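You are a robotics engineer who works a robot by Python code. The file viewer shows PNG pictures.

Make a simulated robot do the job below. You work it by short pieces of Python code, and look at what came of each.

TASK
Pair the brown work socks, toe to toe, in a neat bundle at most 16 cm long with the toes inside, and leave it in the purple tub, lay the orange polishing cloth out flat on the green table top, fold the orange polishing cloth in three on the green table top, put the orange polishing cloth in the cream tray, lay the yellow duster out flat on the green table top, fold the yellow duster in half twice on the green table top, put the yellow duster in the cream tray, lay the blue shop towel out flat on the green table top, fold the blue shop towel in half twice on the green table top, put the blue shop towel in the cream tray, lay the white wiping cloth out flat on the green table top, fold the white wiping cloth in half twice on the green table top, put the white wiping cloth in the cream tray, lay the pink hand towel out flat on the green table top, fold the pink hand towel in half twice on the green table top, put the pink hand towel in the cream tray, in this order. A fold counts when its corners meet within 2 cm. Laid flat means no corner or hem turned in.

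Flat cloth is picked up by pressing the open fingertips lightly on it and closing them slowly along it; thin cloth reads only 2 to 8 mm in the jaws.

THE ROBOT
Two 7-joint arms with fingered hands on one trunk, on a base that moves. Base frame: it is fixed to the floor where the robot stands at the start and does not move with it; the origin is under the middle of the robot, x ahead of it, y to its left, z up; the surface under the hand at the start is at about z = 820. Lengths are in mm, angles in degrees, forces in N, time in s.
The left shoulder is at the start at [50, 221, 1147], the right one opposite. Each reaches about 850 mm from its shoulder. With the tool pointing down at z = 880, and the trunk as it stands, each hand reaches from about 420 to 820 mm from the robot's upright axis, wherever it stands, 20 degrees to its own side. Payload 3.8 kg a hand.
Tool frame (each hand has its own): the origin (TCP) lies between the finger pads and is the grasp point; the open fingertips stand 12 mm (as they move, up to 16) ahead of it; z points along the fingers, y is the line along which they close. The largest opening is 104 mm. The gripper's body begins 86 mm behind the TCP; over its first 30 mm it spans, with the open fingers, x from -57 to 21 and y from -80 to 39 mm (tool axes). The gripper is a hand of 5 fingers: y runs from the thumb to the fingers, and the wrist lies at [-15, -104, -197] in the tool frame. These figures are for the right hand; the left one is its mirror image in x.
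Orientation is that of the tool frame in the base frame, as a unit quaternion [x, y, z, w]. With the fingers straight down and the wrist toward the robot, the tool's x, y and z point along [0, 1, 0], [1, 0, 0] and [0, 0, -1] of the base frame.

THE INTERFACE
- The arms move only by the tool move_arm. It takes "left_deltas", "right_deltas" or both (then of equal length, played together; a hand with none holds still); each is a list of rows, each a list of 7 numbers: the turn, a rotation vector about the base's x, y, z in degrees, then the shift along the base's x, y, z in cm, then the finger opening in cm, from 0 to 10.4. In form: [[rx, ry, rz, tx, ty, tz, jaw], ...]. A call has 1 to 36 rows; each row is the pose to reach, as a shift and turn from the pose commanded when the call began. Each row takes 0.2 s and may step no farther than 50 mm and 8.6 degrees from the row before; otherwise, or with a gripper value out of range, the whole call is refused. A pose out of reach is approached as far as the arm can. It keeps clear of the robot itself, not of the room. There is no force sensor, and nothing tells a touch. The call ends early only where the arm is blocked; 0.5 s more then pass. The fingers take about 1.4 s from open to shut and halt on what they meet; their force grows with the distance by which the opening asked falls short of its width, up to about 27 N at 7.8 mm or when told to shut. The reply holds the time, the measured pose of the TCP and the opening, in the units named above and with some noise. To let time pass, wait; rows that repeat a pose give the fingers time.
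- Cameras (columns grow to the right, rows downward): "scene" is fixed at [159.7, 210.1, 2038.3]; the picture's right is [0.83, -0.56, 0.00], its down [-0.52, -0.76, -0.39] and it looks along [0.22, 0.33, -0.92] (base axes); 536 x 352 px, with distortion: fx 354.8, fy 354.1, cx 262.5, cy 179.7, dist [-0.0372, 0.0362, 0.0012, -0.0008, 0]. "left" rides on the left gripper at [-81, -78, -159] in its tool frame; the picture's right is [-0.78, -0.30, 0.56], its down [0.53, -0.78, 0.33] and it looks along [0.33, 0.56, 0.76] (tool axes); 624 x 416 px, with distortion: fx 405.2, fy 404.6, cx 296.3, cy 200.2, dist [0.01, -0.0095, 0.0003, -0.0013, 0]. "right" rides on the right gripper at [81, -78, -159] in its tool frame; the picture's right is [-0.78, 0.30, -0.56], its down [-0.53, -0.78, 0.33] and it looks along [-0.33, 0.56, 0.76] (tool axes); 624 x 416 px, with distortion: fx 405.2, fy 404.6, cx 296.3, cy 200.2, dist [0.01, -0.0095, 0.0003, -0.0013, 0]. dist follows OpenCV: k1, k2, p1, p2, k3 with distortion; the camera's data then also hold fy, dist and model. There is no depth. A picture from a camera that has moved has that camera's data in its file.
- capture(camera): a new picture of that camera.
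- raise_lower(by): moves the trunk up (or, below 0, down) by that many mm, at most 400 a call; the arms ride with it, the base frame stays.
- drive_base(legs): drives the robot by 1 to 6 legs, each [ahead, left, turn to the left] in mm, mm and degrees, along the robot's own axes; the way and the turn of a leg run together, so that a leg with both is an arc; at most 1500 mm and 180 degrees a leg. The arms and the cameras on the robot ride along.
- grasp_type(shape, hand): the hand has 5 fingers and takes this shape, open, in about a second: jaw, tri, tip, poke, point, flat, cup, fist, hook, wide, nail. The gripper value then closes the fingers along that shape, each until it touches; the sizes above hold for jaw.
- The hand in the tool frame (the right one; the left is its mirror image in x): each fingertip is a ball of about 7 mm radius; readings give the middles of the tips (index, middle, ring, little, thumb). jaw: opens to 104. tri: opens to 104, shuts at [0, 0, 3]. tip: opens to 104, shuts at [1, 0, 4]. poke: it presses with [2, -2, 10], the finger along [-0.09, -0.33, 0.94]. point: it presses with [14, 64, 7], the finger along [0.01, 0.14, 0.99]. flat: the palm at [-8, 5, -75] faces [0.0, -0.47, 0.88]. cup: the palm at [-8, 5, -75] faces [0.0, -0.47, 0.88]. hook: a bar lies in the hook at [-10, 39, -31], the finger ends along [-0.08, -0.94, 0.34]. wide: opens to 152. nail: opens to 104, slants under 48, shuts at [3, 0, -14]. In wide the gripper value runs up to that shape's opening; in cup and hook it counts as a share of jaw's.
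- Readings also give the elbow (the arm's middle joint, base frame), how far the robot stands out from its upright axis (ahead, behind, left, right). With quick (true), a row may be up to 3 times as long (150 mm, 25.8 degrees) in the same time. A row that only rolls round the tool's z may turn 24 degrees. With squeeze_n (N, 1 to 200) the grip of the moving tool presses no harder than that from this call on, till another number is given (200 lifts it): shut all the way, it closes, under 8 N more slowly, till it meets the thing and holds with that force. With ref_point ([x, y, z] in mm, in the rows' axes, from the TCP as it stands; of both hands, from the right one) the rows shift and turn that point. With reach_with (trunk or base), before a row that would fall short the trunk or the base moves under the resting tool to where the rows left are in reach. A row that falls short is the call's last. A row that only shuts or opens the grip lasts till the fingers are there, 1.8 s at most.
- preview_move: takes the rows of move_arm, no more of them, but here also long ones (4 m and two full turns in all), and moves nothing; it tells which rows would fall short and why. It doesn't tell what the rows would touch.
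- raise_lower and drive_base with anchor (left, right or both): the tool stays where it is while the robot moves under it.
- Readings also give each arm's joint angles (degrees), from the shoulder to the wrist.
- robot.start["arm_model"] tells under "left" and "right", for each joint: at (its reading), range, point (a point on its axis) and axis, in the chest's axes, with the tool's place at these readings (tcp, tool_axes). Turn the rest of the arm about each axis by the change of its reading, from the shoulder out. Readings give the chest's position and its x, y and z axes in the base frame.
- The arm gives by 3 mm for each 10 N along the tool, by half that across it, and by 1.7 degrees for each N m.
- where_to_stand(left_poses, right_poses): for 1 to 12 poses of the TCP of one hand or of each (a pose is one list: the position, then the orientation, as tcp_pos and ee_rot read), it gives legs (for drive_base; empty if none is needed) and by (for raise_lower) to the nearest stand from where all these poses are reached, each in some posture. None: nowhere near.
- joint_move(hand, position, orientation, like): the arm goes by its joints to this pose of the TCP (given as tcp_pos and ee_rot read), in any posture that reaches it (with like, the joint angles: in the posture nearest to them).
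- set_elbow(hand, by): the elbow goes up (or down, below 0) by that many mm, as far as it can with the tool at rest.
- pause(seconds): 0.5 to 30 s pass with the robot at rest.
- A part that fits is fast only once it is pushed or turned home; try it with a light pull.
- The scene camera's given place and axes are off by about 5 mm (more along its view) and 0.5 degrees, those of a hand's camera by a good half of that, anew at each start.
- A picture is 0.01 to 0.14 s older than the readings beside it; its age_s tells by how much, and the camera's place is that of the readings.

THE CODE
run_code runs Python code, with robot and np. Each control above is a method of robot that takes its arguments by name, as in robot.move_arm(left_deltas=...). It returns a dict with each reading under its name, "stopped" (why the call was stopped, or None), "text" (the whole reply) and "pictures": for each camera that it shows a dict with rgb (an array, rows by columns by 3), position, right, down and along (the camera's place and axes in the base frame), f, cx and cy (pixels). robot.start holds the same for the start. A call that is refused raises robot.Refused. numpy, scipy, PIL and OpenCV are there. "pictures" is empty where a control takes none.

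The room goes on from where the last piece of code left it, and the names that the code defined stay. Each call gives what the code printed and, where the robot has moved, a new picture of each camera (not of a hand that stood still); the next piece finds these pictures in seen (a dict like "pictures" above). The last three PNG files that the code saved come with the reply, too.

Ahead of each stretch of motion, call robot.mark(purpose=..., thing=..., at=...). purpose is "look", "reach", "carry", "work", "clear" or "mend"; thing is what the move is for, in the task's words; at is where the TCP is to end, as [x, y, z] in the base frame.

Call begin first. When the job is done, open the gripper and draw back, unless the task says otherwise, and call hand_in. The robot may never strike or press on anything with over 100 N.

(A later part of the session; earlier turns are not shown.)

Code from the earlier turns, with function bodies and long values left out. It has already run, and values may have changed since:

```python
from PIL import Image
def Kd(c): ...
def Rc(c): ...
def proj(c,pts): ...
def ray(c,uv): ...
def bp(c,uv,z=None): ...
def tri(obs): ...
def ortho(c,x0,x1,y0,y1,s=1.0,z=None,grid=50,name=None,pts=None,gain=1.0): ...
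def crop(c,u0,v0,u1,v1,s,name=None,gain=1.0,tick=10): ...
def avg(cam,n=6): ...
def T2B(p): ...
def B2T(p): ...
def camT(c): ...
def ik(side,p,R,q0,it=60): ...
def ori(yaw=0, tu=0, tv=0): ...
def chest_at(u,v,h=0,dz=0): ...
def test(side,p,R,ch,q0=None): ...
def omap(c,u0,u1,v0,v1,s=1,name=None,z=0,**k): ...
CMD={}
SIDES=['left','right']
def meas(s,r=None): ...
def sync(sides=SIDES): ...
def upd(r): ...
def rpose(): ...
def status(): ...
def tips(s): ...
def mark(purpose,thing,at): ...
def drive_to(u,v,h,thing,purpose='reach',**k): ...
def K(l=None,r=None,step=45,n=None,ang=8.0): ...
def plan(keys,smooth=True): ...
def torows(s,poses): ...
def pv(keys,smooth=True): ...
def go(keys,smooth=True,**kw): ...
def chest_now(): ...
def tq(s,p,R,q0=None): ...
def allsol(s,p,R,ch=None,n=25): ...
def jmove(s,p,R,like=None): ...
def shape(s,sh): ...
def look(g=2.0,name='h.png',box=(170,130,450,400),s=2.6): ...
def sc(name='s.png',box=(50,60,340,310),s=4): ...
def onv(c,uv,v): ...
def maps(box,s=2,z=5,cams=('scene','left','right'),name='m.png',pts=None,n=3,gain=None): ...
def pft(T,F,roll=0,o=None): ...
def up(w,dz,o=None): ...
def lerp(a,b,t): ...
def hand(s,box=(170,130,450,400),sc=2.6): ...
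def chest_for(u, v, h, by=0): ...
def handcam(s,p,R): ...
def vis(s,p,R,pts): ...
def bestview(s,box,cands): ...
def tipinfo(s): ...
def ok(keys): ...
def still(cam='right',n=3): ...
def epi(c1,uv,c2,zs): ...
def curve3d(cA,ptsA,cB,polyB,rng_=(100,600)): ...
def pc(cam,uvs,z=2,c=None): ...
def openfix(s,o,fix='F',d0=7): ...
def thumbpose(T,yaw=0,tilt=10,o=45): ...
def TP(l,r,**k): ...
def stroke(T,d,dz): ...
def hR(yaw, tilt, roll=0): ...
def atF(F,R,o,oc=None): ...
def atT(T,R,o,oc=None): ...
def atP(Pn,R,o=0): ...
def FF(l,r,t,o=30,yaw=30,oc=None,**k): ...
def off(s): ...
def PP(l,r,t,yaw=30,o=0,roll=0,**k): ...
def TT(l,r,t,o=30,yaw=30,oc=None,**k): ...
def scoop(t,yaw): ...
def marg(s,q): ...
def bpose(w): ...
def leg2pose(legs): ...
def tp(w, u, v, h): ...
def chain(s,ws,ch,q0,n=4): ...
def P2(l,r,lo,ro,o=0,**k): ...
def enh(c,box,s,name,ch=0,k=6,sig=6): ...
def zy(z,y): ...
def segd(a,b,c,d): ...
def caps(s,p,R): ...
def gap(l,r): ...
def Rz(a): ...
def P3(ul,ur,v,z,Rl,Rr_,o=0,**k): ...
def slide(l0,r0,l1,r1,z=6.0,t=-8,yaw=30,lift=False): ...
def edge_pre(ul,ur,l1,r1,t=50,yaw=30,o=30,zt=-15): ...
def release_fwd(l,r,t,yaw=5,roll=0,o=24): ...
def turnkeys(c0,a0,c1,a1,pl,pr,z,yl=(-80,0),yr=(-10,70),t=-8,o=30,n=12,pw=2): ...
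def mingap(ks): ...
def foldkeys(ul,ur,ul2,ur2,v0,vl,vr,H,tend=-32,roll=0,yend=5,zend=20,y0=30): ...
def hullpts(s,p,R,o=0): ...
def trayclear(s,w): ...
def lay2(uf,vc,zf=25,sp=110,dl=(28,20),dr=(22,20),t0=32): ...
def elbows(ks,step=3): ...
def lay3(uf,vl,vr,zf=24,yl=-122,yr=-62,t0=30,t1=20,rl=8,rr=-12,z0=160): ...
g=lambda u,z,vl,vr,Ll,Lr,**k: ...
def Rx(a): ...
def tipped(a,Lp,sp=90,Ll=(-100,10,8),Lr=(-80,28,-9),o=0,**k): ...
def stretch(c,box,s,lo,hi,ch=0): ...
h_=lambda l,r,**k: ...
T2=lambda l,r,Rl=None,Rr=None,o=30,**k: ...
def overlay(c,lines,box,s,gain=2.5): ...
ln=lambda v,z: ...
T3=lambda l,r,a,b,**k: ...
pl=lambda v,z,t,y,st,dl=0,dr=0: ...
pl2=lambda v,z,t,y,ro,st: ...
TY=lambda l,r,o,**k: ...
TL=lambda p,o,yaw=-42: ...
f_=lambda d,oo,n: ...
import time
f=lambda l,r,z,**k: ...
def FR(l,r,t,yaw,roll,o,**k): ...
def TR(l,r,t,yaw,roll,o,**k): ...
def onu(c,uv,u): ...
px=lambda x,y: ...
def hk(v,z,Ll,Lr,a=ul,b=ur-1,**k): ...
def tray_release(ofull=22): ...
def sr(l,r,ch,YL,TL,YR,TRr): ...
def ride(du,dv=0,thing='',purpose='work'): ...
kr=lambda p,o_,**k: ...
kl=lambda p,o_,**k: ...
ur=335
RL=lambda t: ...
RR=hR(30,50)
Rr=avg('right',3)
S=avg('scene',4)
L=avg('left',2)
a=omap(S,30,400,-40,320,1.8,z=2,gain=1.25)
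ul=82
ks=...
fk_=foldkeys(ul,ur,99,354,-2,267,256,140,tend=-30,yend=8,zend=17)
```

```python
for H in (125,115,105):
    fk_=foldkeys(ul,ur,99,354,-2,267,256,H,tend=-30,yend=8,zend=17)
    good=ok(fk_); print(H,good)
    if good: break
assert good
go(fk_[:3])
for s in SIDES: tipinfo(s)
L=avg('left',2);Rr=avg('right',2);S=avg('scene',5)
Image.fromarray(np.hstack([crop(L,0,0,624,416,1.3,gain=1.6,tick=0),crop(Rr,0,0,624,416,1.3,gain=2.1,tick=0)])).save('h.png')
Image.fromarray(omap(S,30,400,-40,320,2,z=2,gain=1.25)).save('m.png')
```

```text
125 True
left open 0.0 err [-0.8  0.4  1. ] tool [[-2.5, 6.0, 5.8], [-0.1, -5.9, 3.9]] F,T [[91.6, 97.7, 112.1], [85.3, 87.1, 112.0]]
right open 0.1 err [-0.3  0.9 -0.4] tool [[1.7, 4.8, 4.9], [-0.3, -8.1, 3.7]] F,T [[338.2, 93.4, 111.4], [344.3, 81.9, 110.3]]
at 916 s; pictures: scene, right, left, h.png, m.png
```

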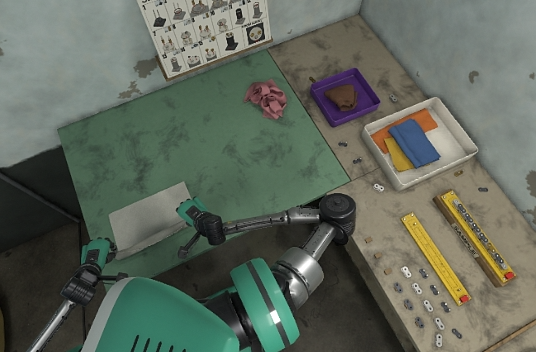

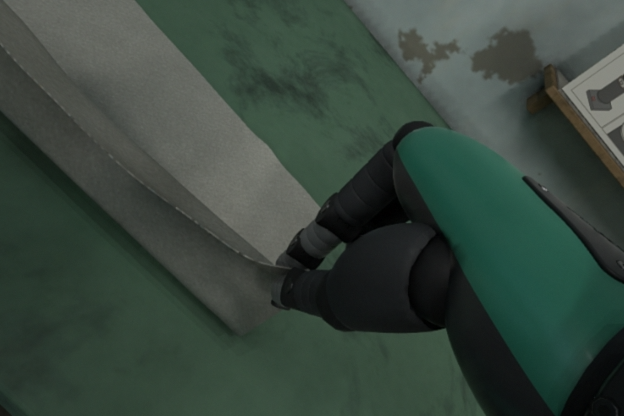

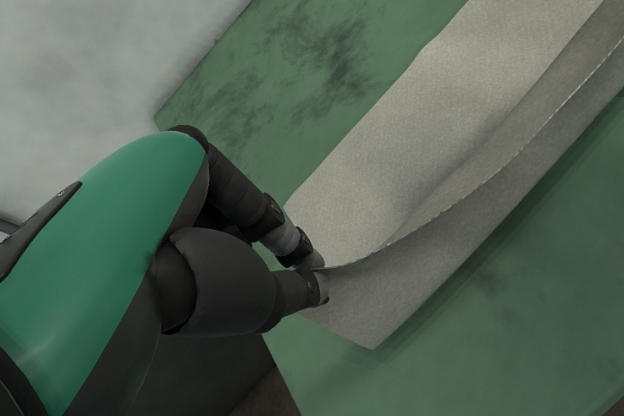

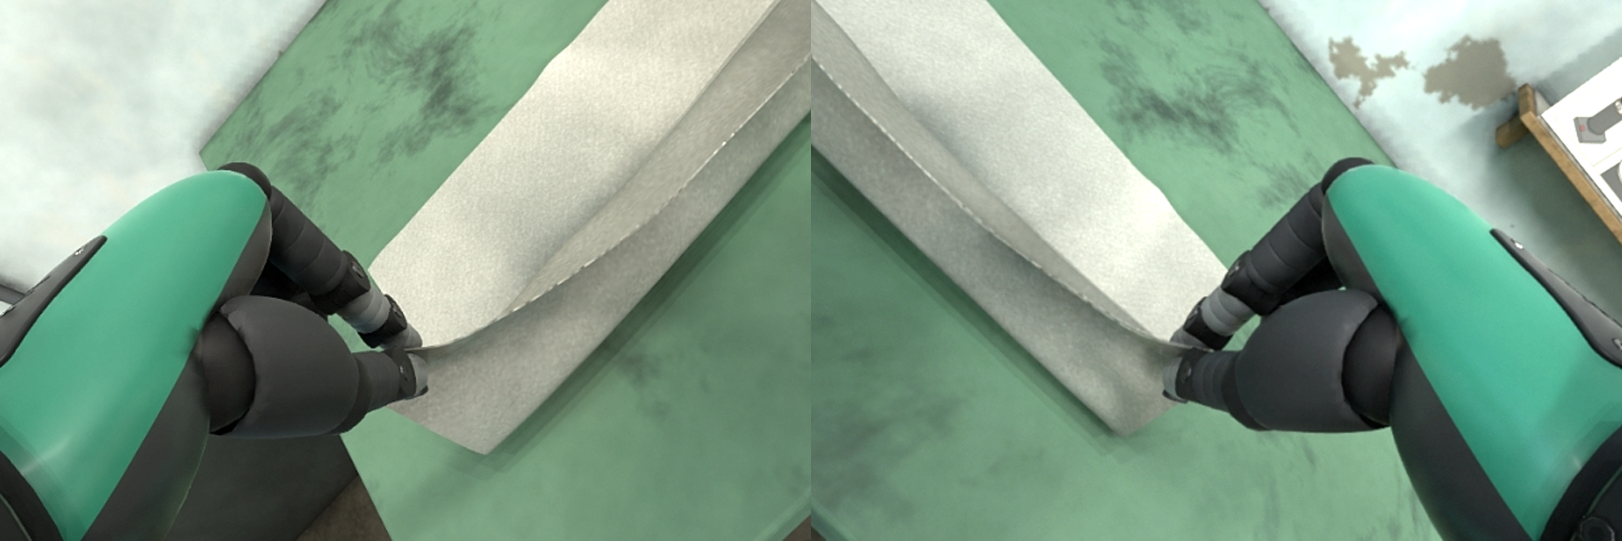

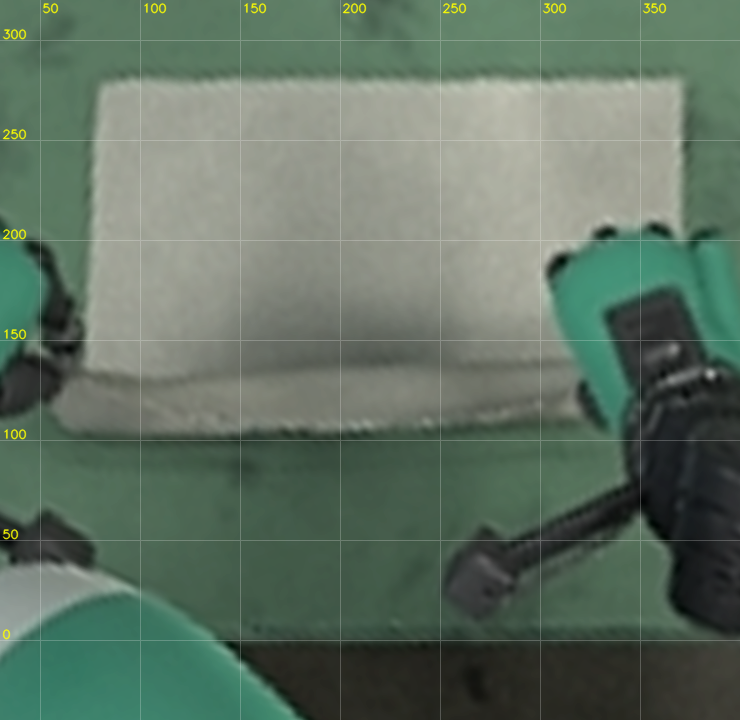

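```python
def toolpt(s,c,uv,y=0):
    ct=camT(c); p,R=meas(s); o=R.T@(ct['position']-p); d=ray(ct,uv)@R; t=(y-o[1])/d[:,1]; return (o+d*t[:,None]).round(1)
Image.fromarray(np.hstack([crop(L,270,230,390,330,7,gain=2),crop(Rr,220,230,340,330,7,gain=2.8)])).save('h.png')
print(toolpt('left',L,[(312,268),(325,268),(345,265)]),toolpt('right',Rr,[(300,270),(280,266),(260,262)]))
print(pc('left',[(284,207),(420,52)],2,L),pc('right',[(321,207),(200,78),(140,5)],2,Rr))
```

```text
[[ -6.8   0.   -1.5]
 [ -9.9   0.    5.6]
 [-16.6   0.   14.1]] [[-0.   0.  -6.5]
 [ 7.   0.   0.6]
 [14.2  0.   7.9]]
[[ 78.5 269.3]
 [275.4 274.1]] [[359.2 277.5]
 [187.1 272.5]
 [ 98.7 279.3]]
at 916 s; pictures: h.png
```

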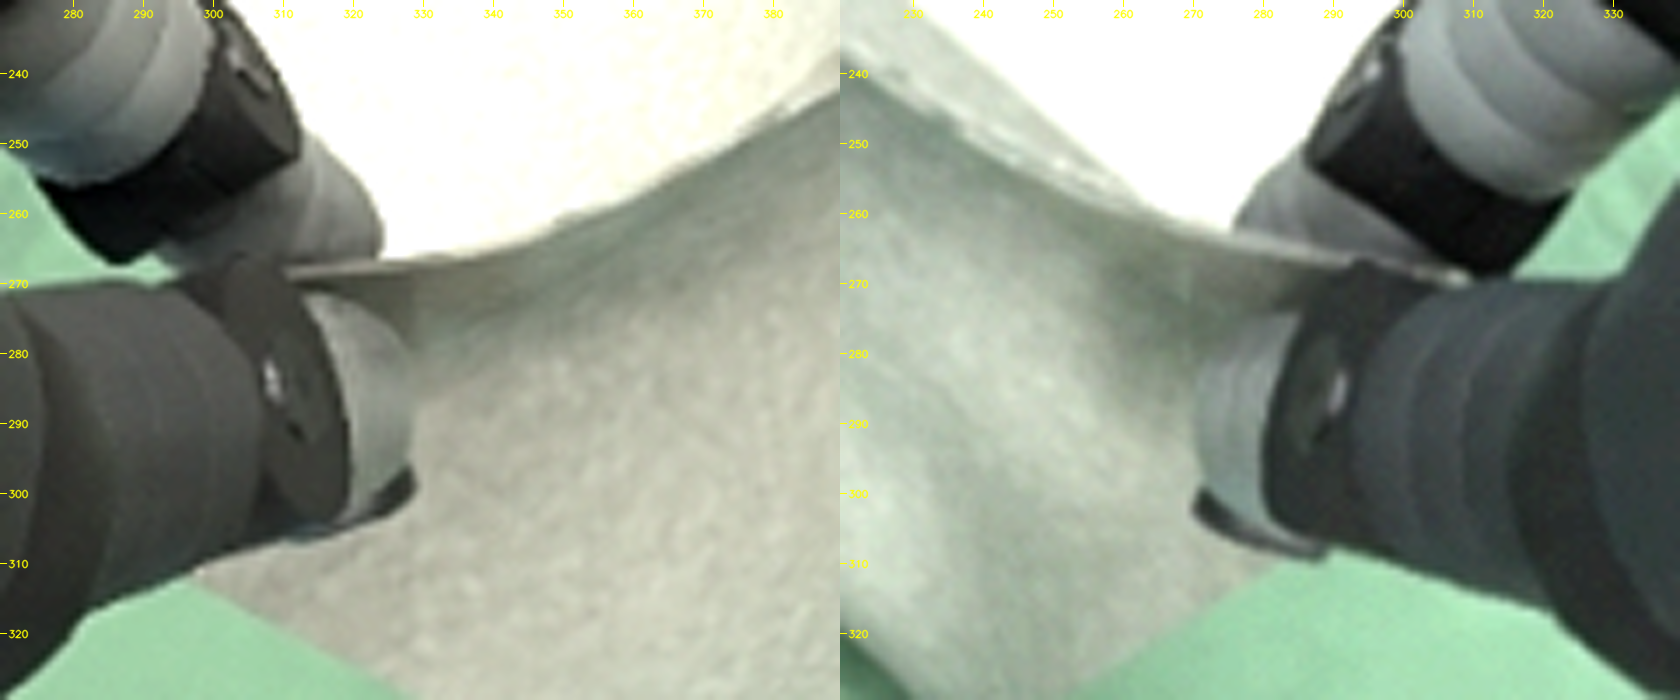

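```python
fl,fr=(97,258,17),(351,260,17)
fk_=foldkeys(ul,ur,fl[0],fr[0],-2,fl[1],fr[1],125,tend=-30,yend=8,zend=17)
ks=fk_[3:]; print(mingap(ks)); assert ok(ks)
go(ks)
S=avg('scene',4); a=omap(S,30,400,80,330,2.4,z=3,gain=1.25)
mark('clear','white wiping cloth',(351,280,45))
ks=release_fwd(fl,fr,-30,yaw=8); assert ok(ks); go(ks)
S=avg('scene',4); b=omap(S,30,400,80,330,2.4,z=3,gain=1.25)
Image.fromarray(np.vstack([a,b])).save('m.png')
L=avg('left',2);Rr=avg('right',2)
Image.fromarray(np.hstack([crop(L,0,0,624,416,1.3,gain=1.6,tick=0),crop(Rr,0,0,624,416,1.3,gain=2.1,tick=0)])).save('h.png')
```

```text
((30, 'cam', 'cam'), 12)
at 925 s; pictures: scene, right, left, m.png, h.png
```

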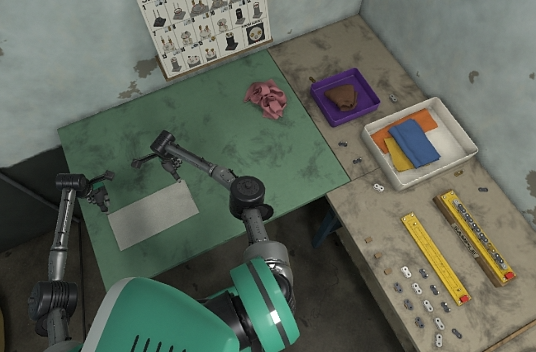

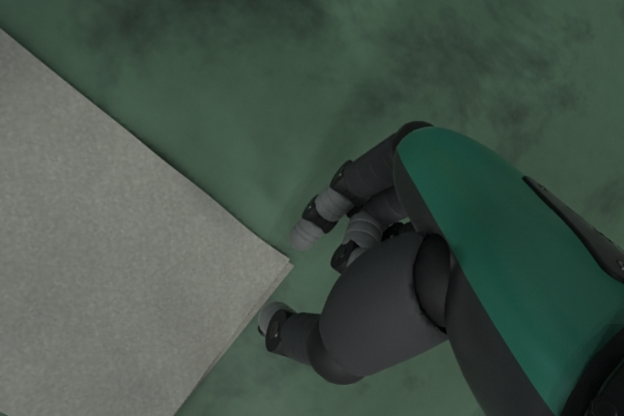

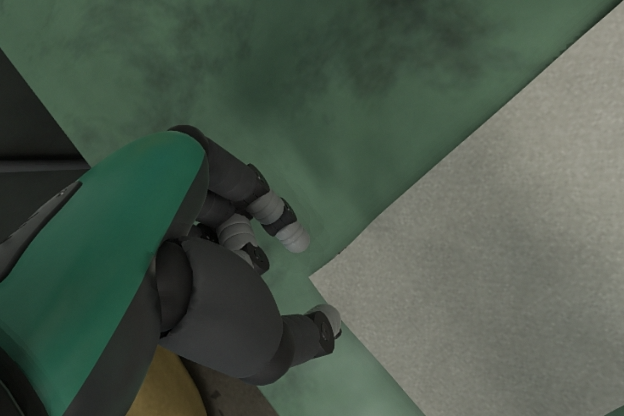

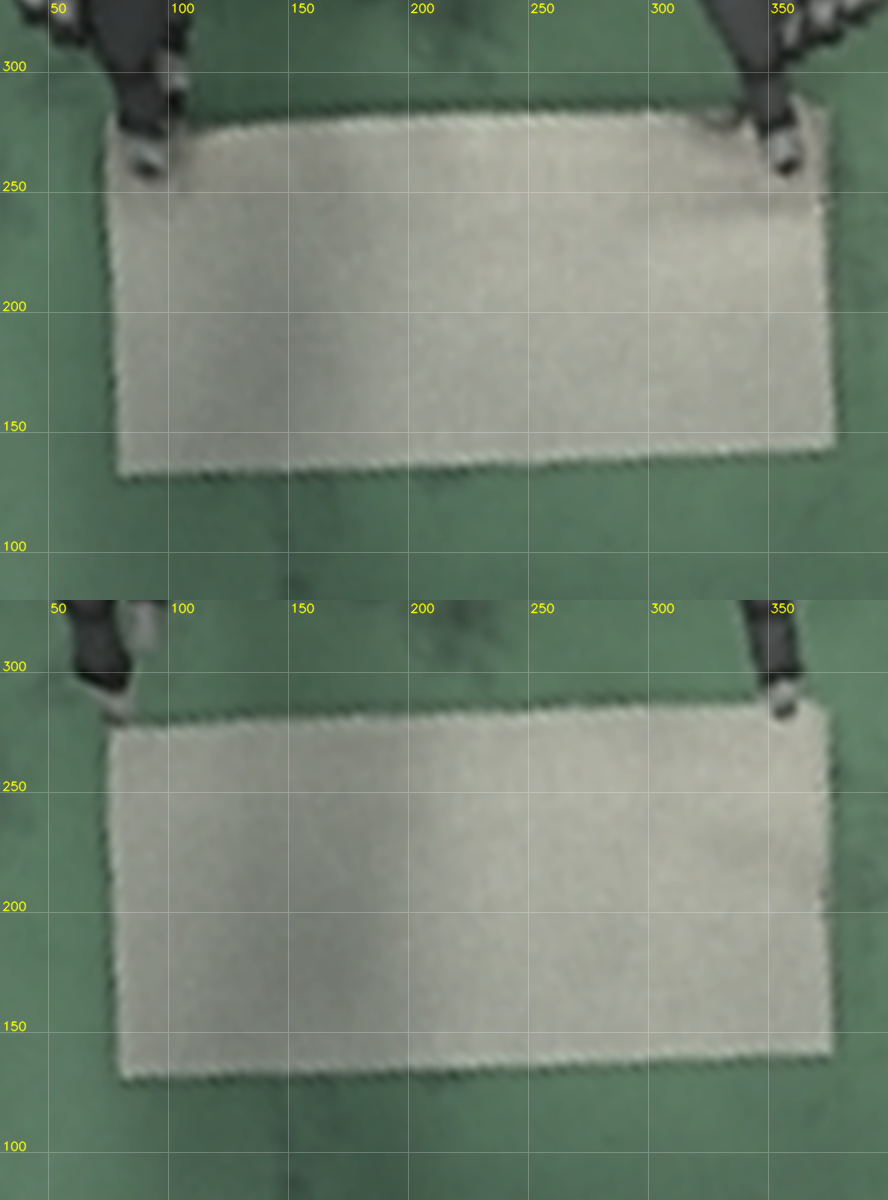

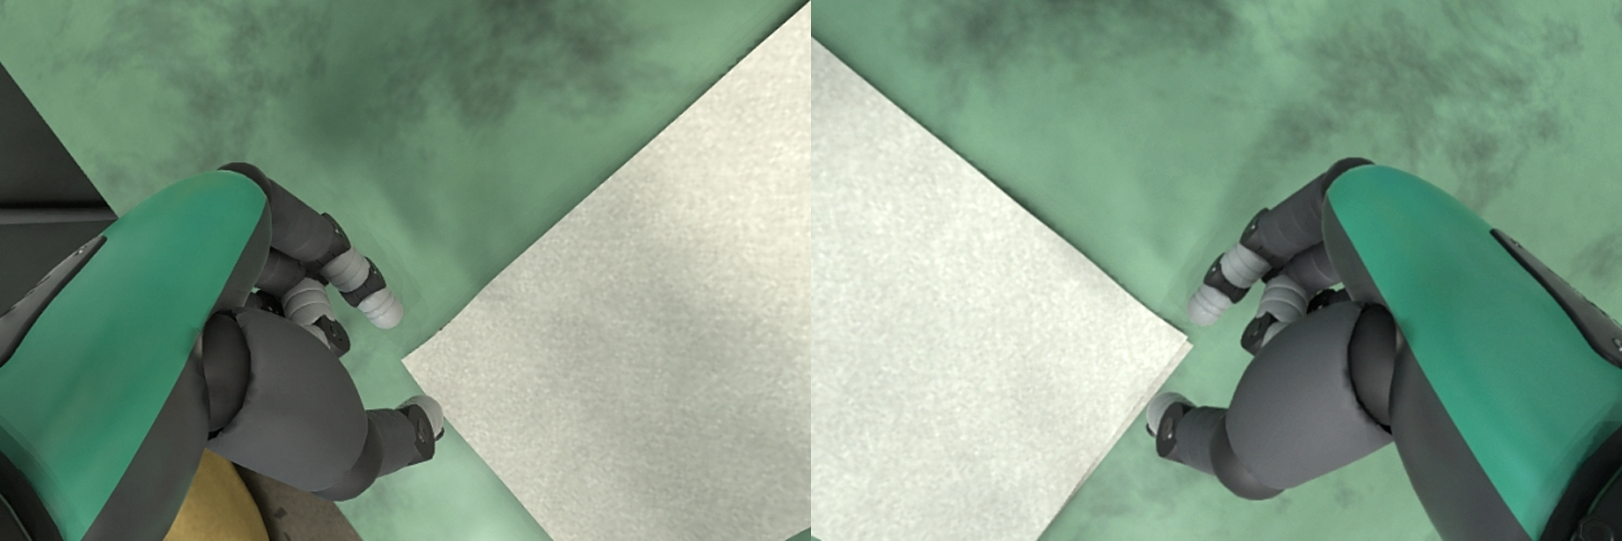

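```python
pre,tk,at=turnkeys((224.5,205),1.8,(228,126),90,(-112,46),(116,-40),7.2,n=16)
ks=[K(l=atF((100,270,55),hR(-45,-18),30),r=atF((350,230,50),hR(0,-18),30),step=30)]+pre
print(mingap(ks+tk),elbows(ks+tk)); assert ok(ks+tk)
mark('reach','white wiping cloth',at(0,7.2)['right'][0])
go(ks)
for s in SIDES: tipinfo(s)
mark('work','white wiping cloth',at(1,7.2)['right'][0])
go(tk)
for s in SIDES: tipinfo(s)
cs=maps((120,340,-45,300),s=2.4,z=3,gain={'scene':1.25,'left':1.5,'right':2.0})
```

```text
((43, 'cam', 'cam'), 0) {'left': [293, 301, 296, 281, 272, 268, 265, 266, 253, 222, 189, 187], 'right': [320, 319, 311, 288, 273, 269, 273, 274, 272, 267, 264, 262]}
left open 30.3 err [-0.5 -0.2  3. ] tool [[0.1, 22.3, 4.0], [-0.3, -23.1, 2.0]] F,T [[110.8, 247.4, 10.0], [66.9, 239.2, 18.5]]
right open 30.1 err [-0.4 -0.2  0.6] tool [[0.1, 21.6, 4.2], [-0.3, -23.6, 2.4]] F,T [[341.0, 168.1, 7.7], [333.9, 124.2, 15.6]]
left open 30.3 err [ 0.5 -0.5  1.9] tool [[0.1, 22.3, 4.0], [-0.3, -23.1, 2.0]] F,T [[182.3, 13.8, 9.0], [182.9, -30.9, 17.3]]
right open 32.1 err [-0.1  0.9  1.5] tool [[0.0, 23.3, 4.5], [-0.3, -23.6, 2.4]] F,T [[266.7, 243.4, 8.1], [310.2, 227.7, 16.5]]
at 932 s; pictures: scene, right, left, m.png
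```

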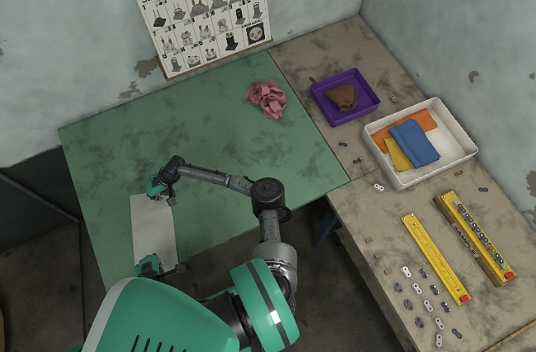

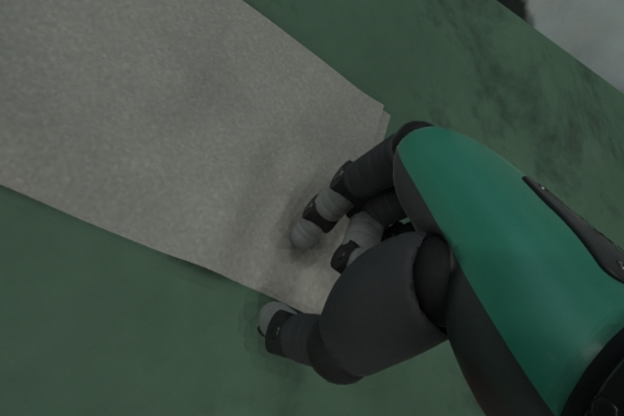

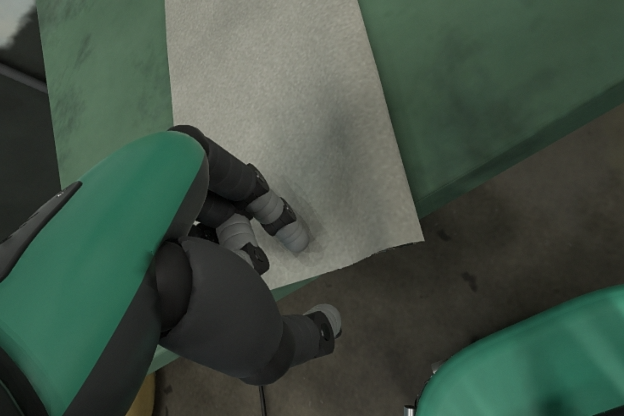

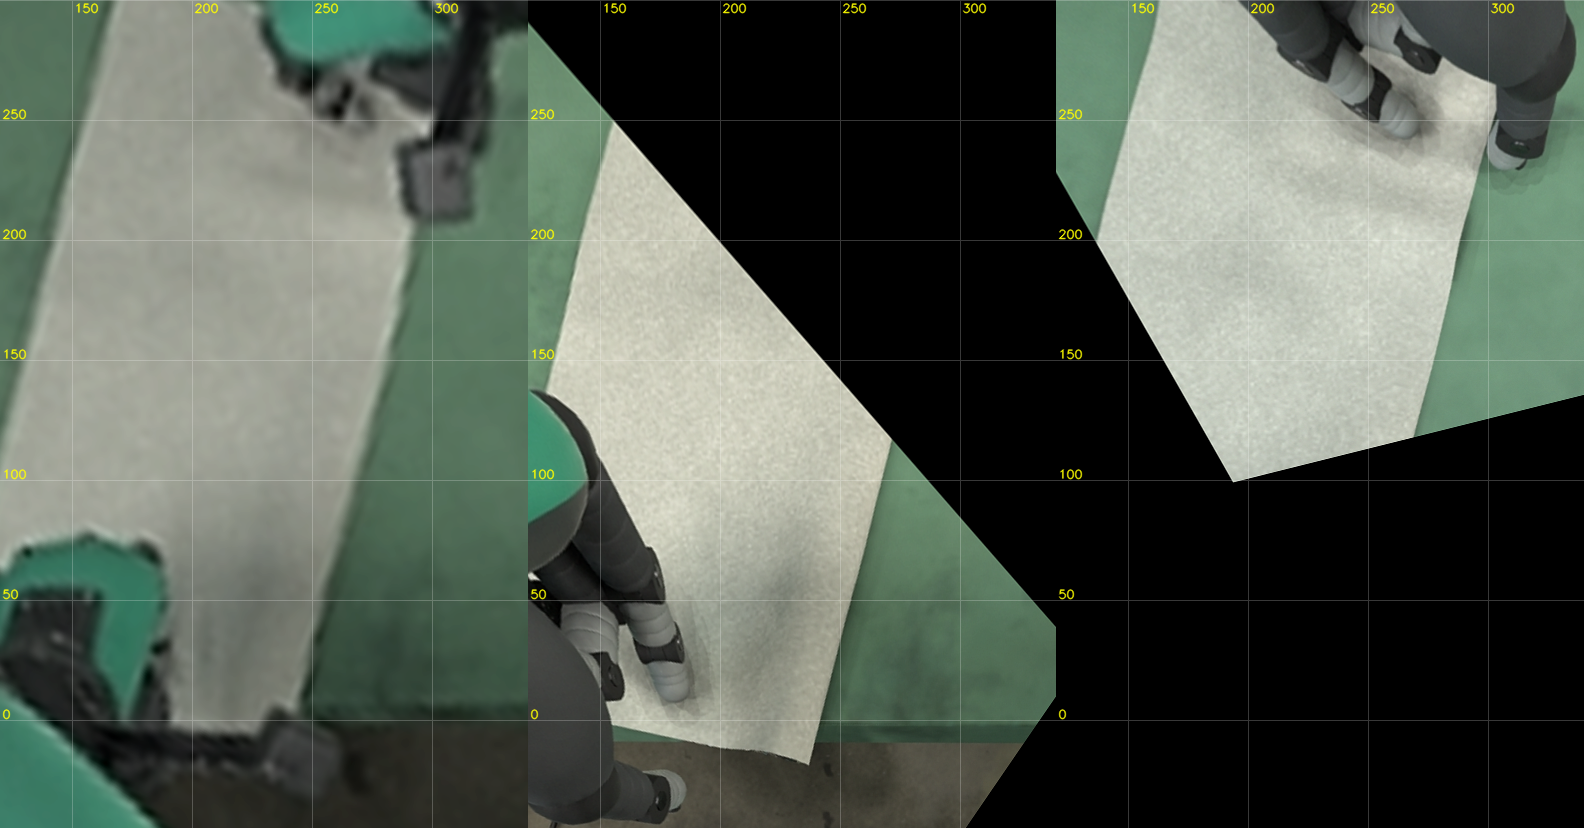

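```python
mark('mend','white wiping cloth',(180,0,14))
fL=lambda p,y,**k:K(l=atF(p,hR(y,-8),30),**k)
ks=[fL((180,16,20),0,n=2),fL((130,52,17),-12,n=3),fL((130,52,5.3),-12,n=3),fL((130,52,5.3),-12,n=1),fL((181,20,5.3),-6,step=9),fL((181,20,5.3),-6,n=1)]
assert ok(ks); go(ks)
for s in SIDES: tipinfo(s)
cs=maps((120,340,-45,300),s=2.4,z=3,gain={'scene':1.25,'left':1.5,'right':2.0})
```

```text
left open 29.3 err [-1.4  1.3  5.6] tool [[0.1, 22.3, 4.0], [-0.3, -23.1, 2.0]] F,T [[179.4, 21.7, 10.9], [175.3, -22.8, 19.1]]
right open 31.6 err [0.  0.3 1.5] tool [[-0.8, 21.5, 3.8], [-0.3, -23.6, 2.4]] F,T [[268.8, 243.0, 9.0], [310.4, 227.2, 16.5]]
at 936 s; pictures: scene, left, m.png
```

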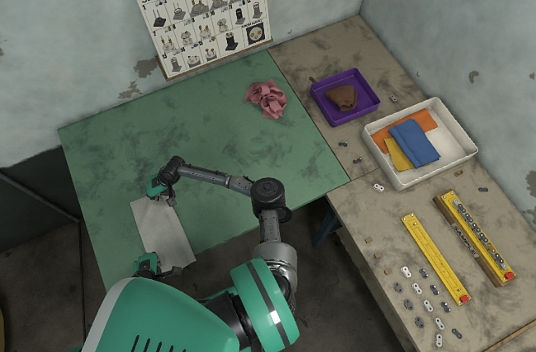

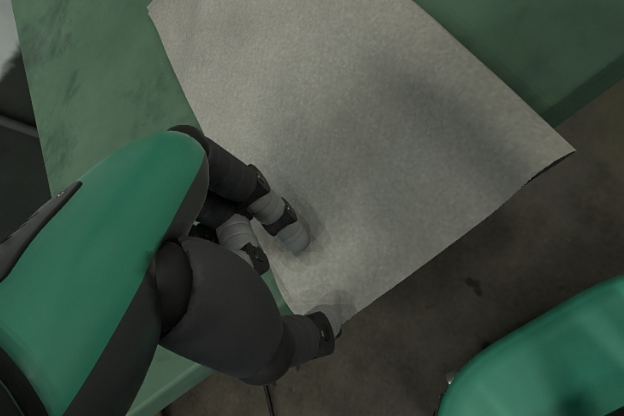

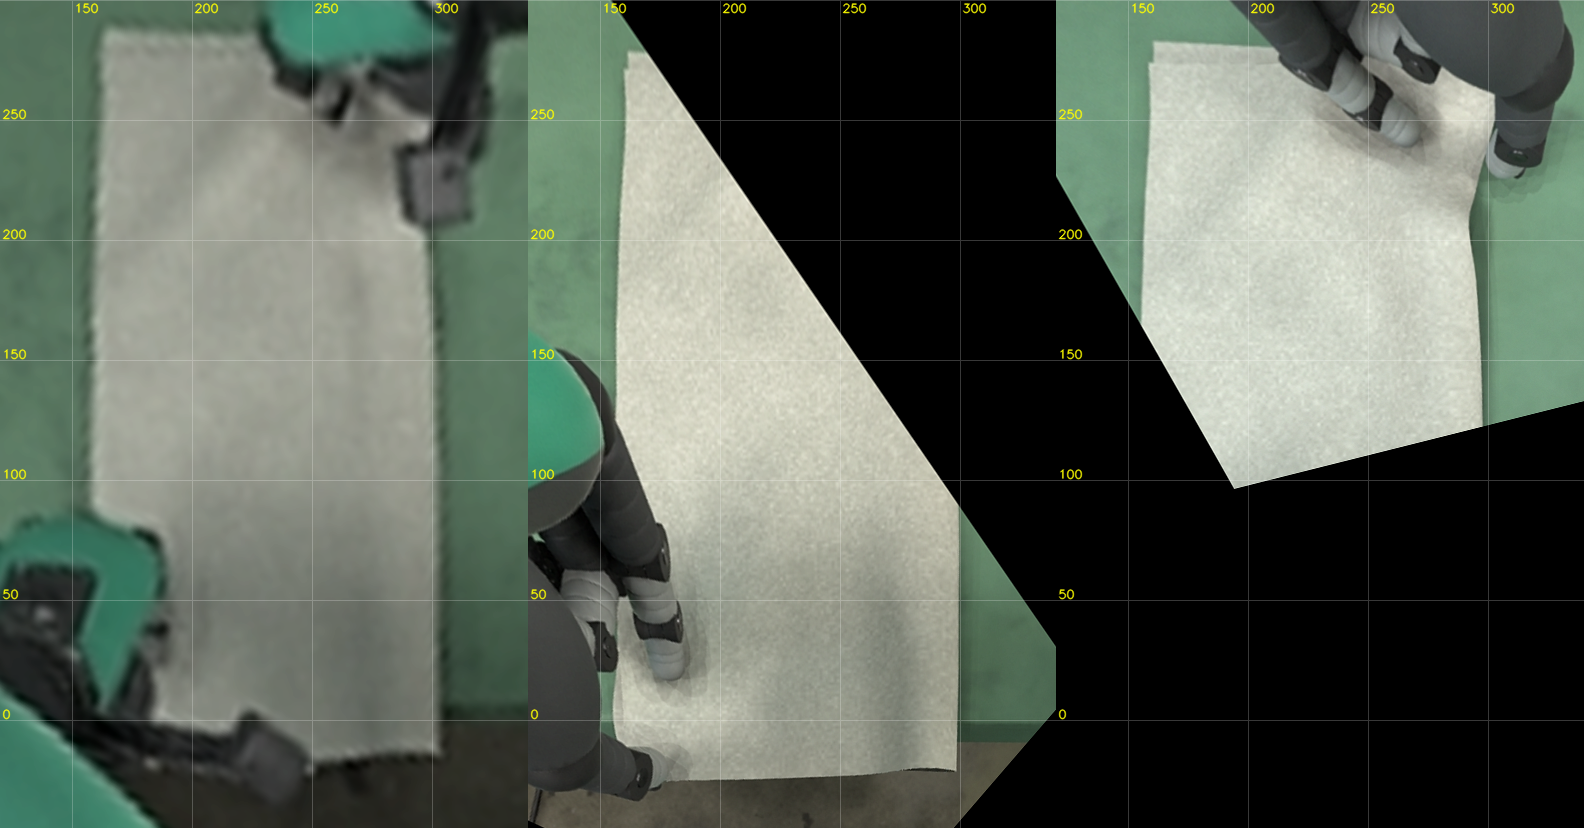

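```python
ul,ur=178,279
mark('reach','white wiping cloth',(ur,0,0))
ks=[K(l=up(CMD['left'],[0,-3,0]),r=up(CMD['right'],[0,-3,0]),n=1),K(l=up(CMD['left'],[0,-3,0]),r=up(CMD['right'],[0,-3,0]),n=1),
    K(l=atF((181,17,22),hR(-10,-5),30),r=atF((268,238,26),hR(66,-6),30),n=2),
    K(l=atF((178,6,28),hR(-28,18),32),r=atF((285,100,40),hR(45,15),32),step=35),
    FF((ul-2,-12,26),(ur+2,-8,28),36,o=34,yaw=30,n=3),
    TT((ul-12,-38,-21),(ur+12,-36,-21),50,o=36,yaw=30,n=3),
    TT((ul-4,-10,-21),(ur+4,-10,-21),50,o=36,yaw=30,n=3)]
print(mingap(ks),elbows(ks)); assert ok(ks); go(ks)
for s in SIDES: tipinfo(s)
L=avg('left',3);Rr=avg('right',3)
Image.fromarray(np.hstack([crop(L,200,100,600,416,2,gain=1.9,tick=0),crop(Rr,24,100,424,416,2,gain=2.5,tick=0)])).save('h.png')
Image.fromarray(omap(avg('scene',4),120,340,-45,300,2.4,z=3,gain=1.25)).save('m.png')
```

```text
((69, 'thumb', 'thumb'), 18) {'left': [154, 161, 199, 237, 245, 225, 219, 219], 'right': [279, 274, 259, 253, 233, 222, 216, 217]}
left open 33.4 err [-1.3  0.8  2.4] tool [[-0.8, 24.0, 4.4], [0.6, -25.5, 2.7]] F,T [[189.6, 18.7, 18.0], [172.0, -9.4, -18.9]]
right open 33.2 err [0.5 0.3 0.2] tool [[0.3, 24.9, 3.8], [0.0, -25.9, 2.8]] F,T [[266.8, 18.5, 16.8], [283.9, -10.3, -21.4]]
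at 940 s; pictures: scene, right, left, h.png, m.png
```

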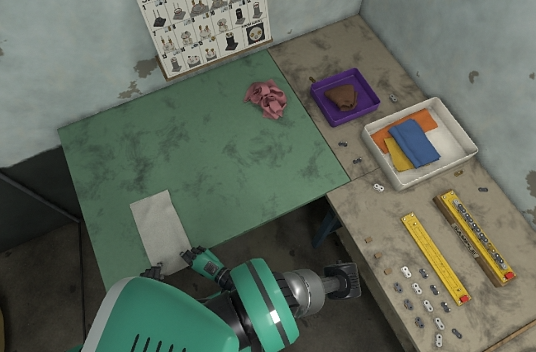

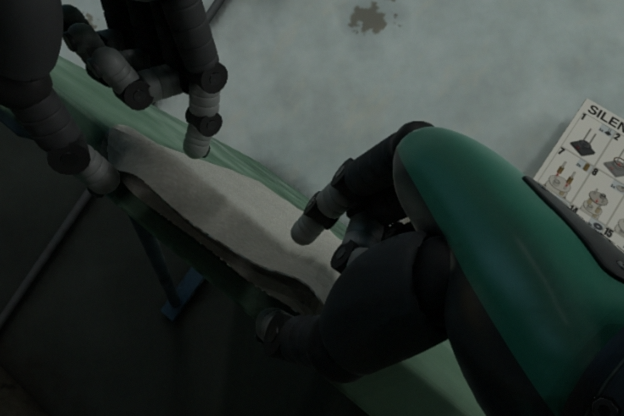

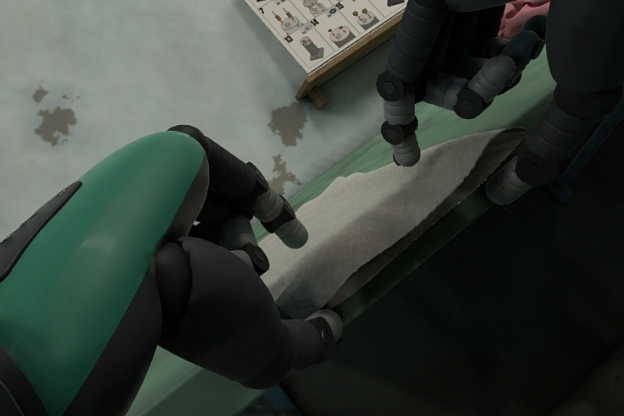

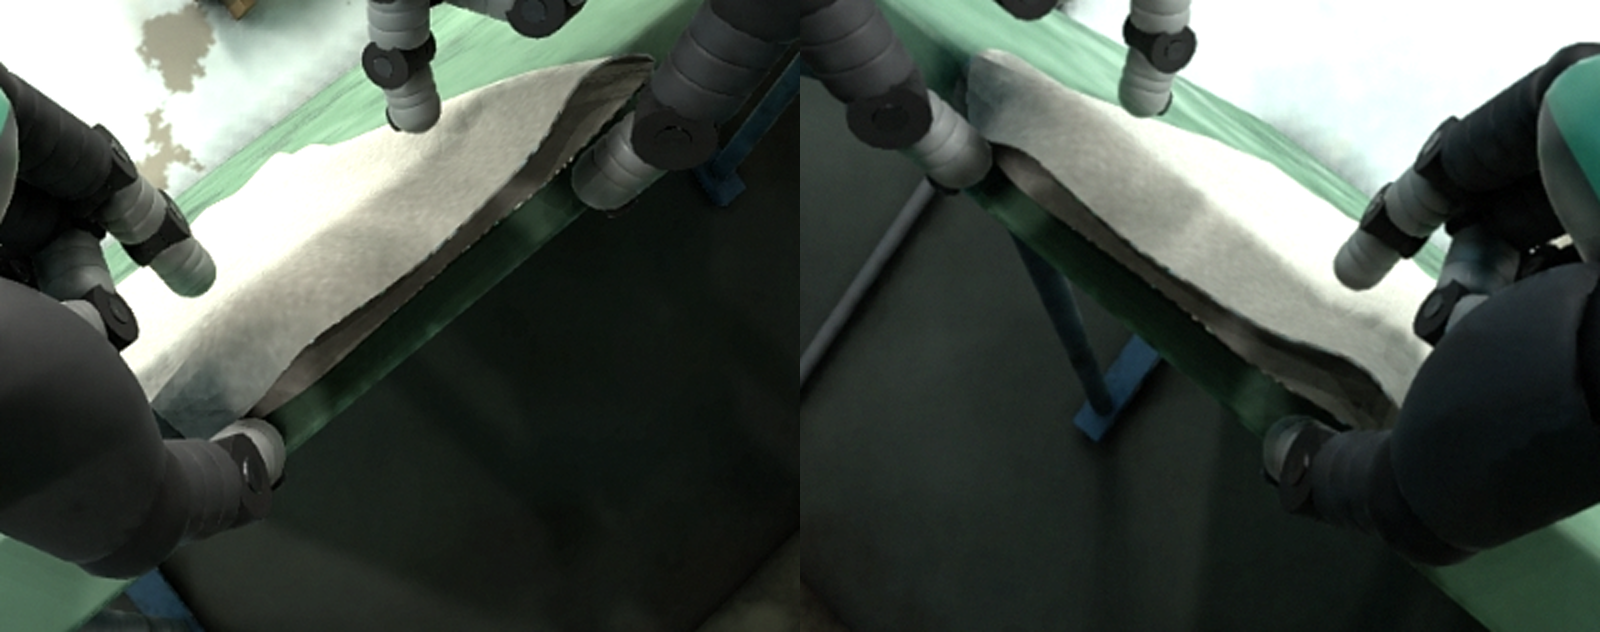

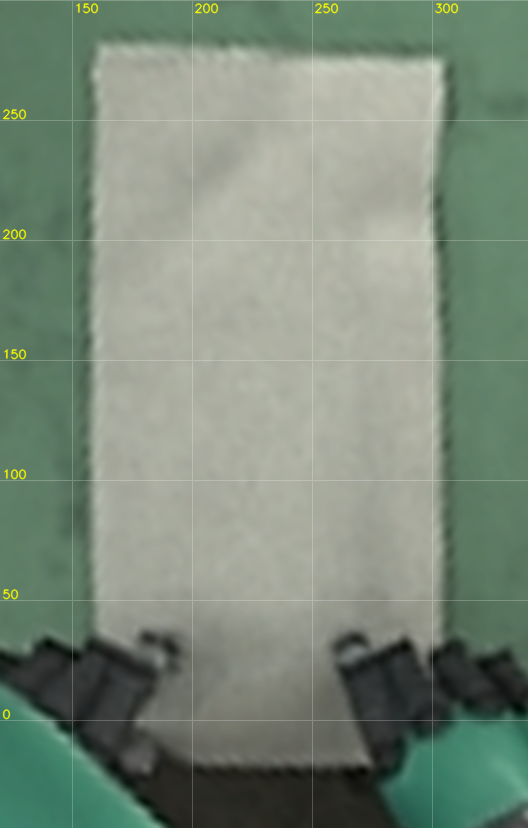

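```python
L=avg('left',10);Rr=avg('right',10)
Image.fromarray(np.hstack([crop(L,270,250,390,350,7,gain=3.2),crop(Rr,70,120,190,220,7,gain=4.5)])).save('h.png')
crop(Rr,220,240,340,350,7,'a.png',gain=5.5)
print(camT(L)['position'].round(),camT(Rr)['position'].round())
```

```text
[ 165. -188.   43.] [ 293. -187.   43.]
at 940 s; pictures: h.png, a.png
```

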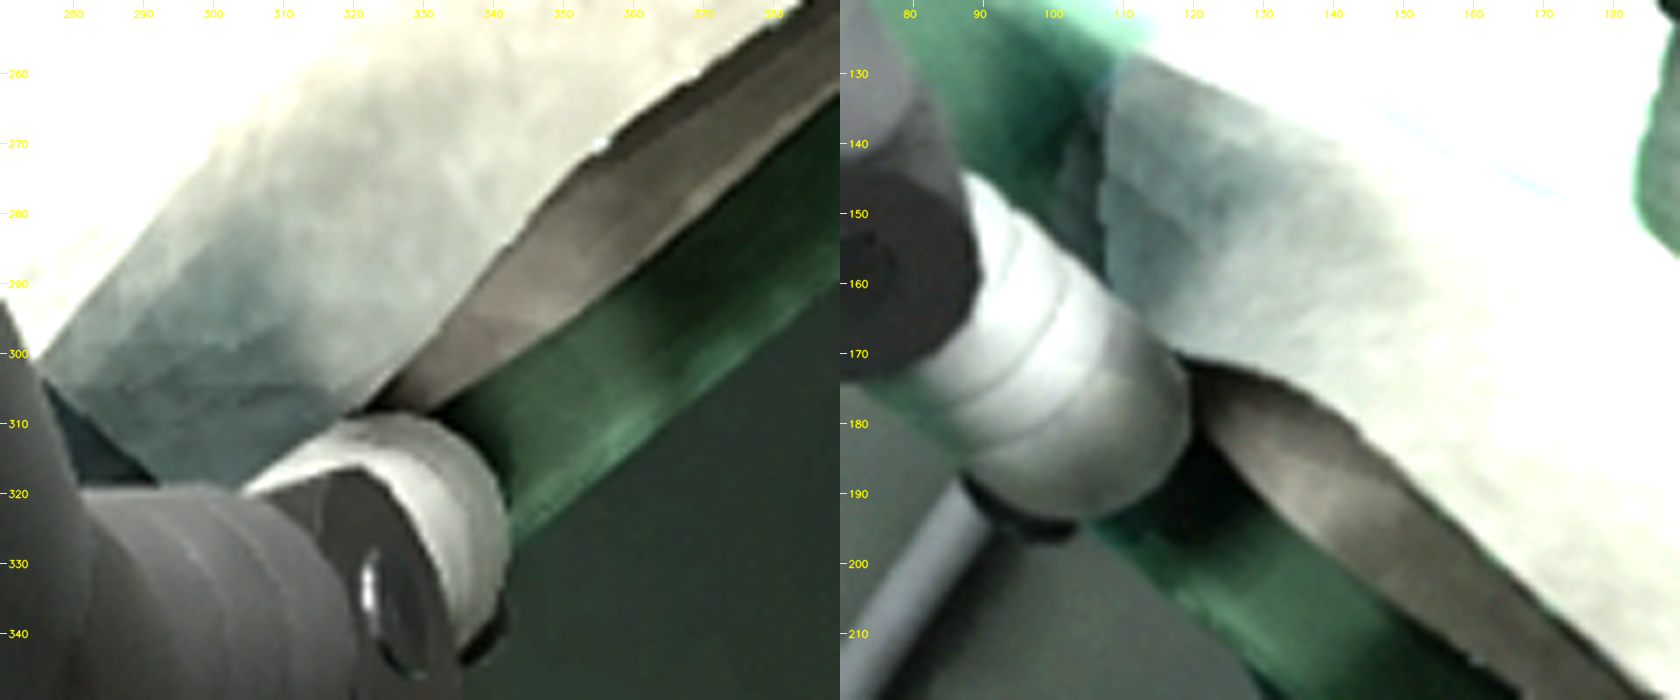

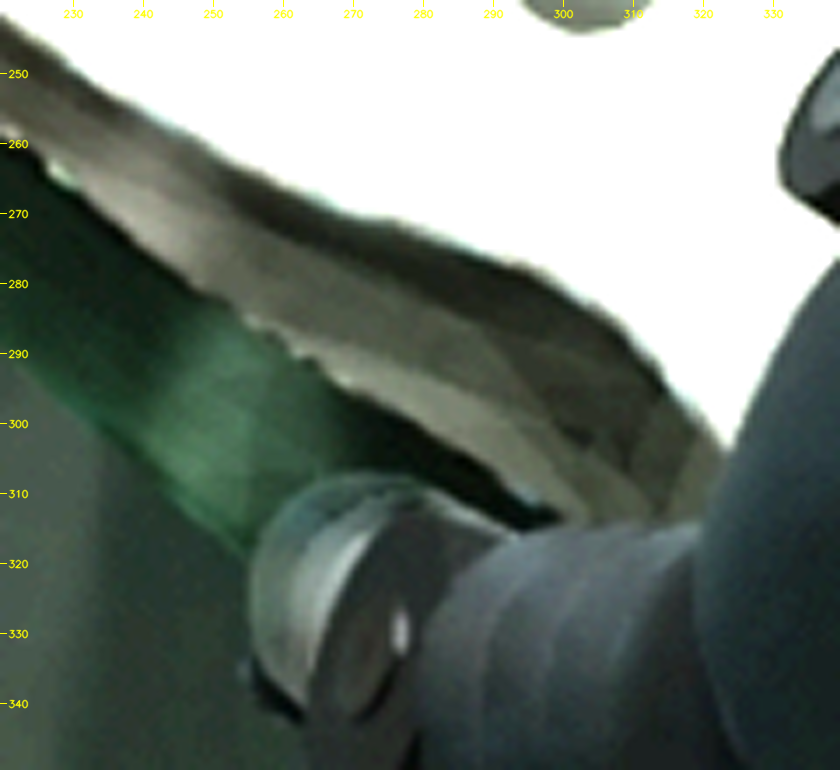

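```python
mark('mend','white wiping cloth',(ul,0,0))
tl=lambda p,o,t=50,**k:K(l=atT(p,hR(-30,t),o),**k)
ks=[tl((168,-26,-23),42,n=2),tl((172,-26,-31),50,54,n=2),tl((181,-8.5,-31),50,54,n=3),K(l=atT((180,-8,-17),hR(-30,54),40),r=atT((ur+3,-8,-14),hR(30,52),34),n=3)]
print(mingap(ks)); assert ok(ks); go(ks)
for s in SIDES: tipinfo(s)
L=avg('left',6);Rr=avg('right',6)
Image.fromarray(np.hstack([crop(L,240,100,600,380,2.3,gain=2.6,tick=0),crop(Rr,24,100,384,380,2.3,gain=3.5,tick=0)])).save('h.png')
```

```text
((60, 'thumb', 'thumb'), 6)
left open 39.9 err [-1.1  1.2  2. ] tool [[-0.4, 27.6, 4.2], [-0.5, -28.2, 3.4]] F,T [[195.7, 21.9, 28.3], [179.3, -7.5, -16.3]]
right open 31.9 err [-0.2 -1.7  0.3] tool [[0.7, 24.1, 3.6], [0.4, -25.4, 2.7]] F,T [[266.1, 16.1, 23.8], [281.9, -10.8, -14.7]]
at 943 s; pictures: scene, right, left, h.png
```

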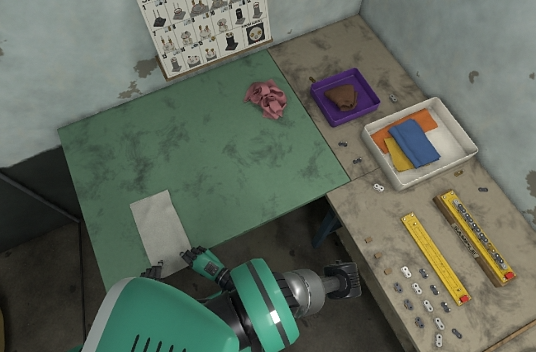

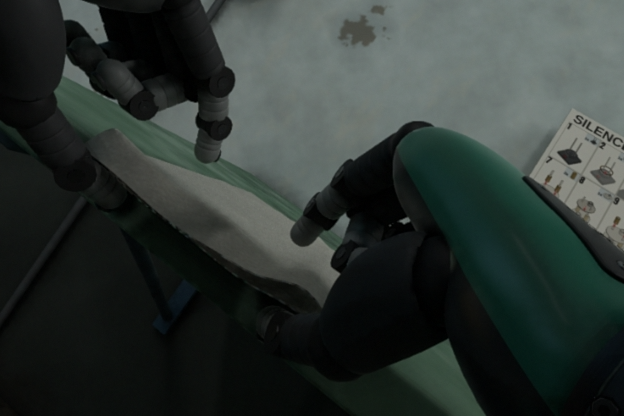

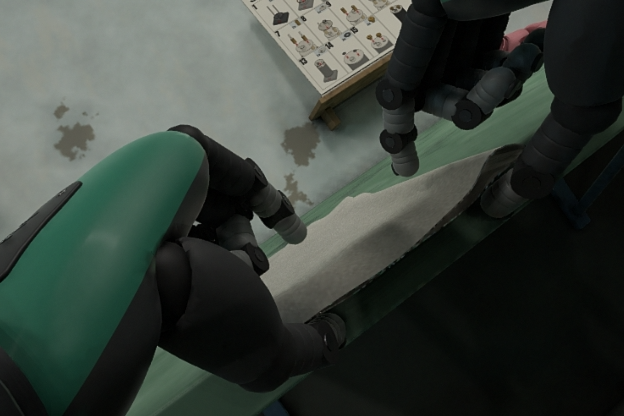

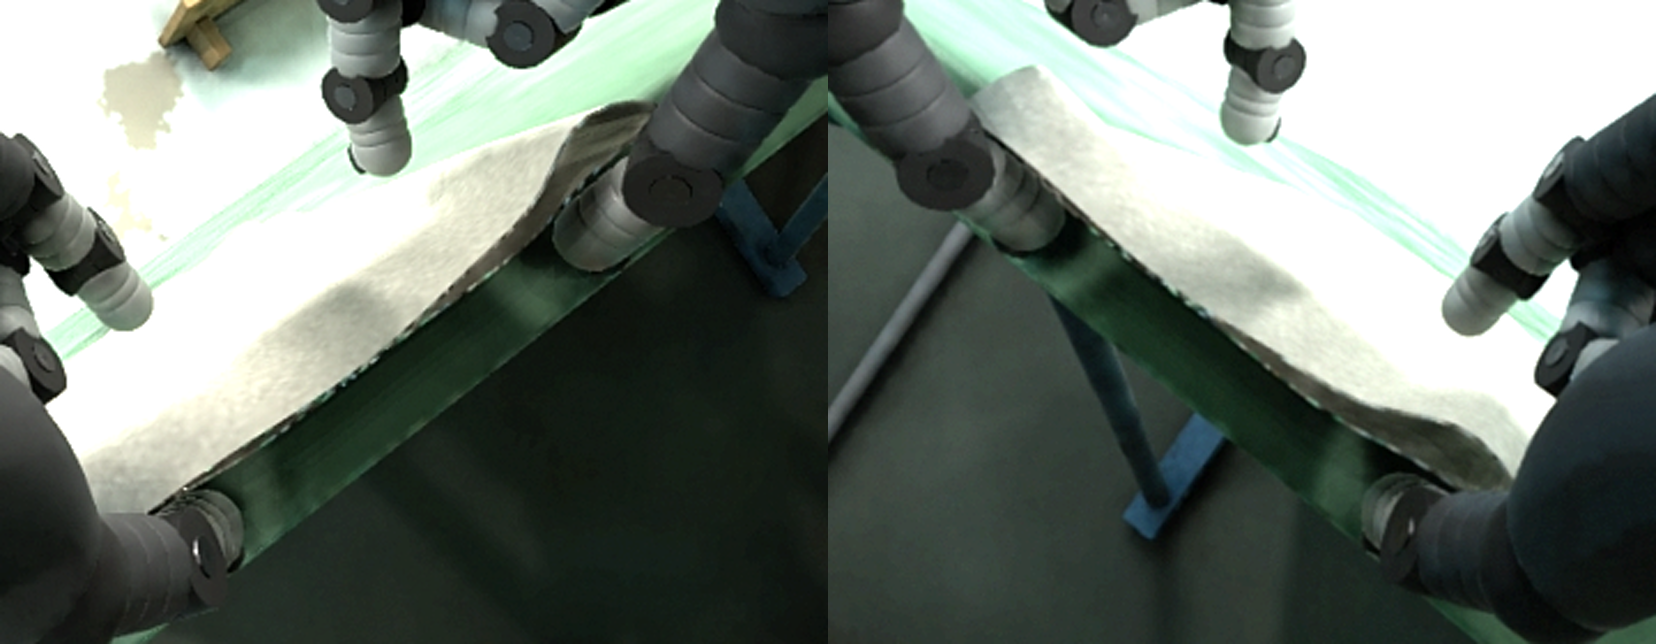

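```python
ul,ur=181,280
t2=lambda l,r,t,o,**k:K(l=atT(l,hR(-30,t),o),r=atT(r,hR(30,t),o),**k)
ks=[t2((179,-8,-8),(ur+3,-7,-7),52,26,n=2),t2((179,-7.5,-3.5),(ur+2,-6.5,-2),51,13,n=2),PP((ul,-2,4),(ur,-0.5,6),50,n=2),PP((ul,-2,4),(ur,-0.5,6),50,n=1)]
assert ok(ks); go(ks,squeeze_n=8); time.sleep(.7)
for s in SIDES: tipinfo(s)
for roll in (18,21,24):
    fk_=foldkeys(ul,ur,181,281,-1,248,246,118,tend=-36,roll=roll,yend=11,y0=32,zend=21)
    print(roll,mingap(fk_),ok(fk_))
L=avg('left',4);Rr=avg('right',4)
Image.fromarray(np.hstack([crop(L,240,60,600,340,2.3,gain=2.6,tick=0),crop(Rr,24,60,384,340,2.3,gain=3.5,tick=0)])).save('h.png')
```

```text
left open 0.0 err [-1.2 -0.2  1.9] tool [[-2.5, 6.2, 5.3], [0.8, -11.0, 4.5]] F,T [[184.7, 1.3, 9.5], [176.0, -7.2, -3.2]]
right open 0.1 err [ 0.1 -0.7  0. ] tool [[1.3, 5.8, 5.3], [0.1, -11.5, 4.1]] F,T [[276.4, 2.6, 9.2], [283.5, -7.2, -3.2]]
18 ((-20, 'cam', 'cam'), 18) True
21 ((-1, 'cam', 'cam'), 19) True
24 ((19, 'cam', 'cam'), 19) True
at 948 s; pictures: scene, right, left, h.png
```

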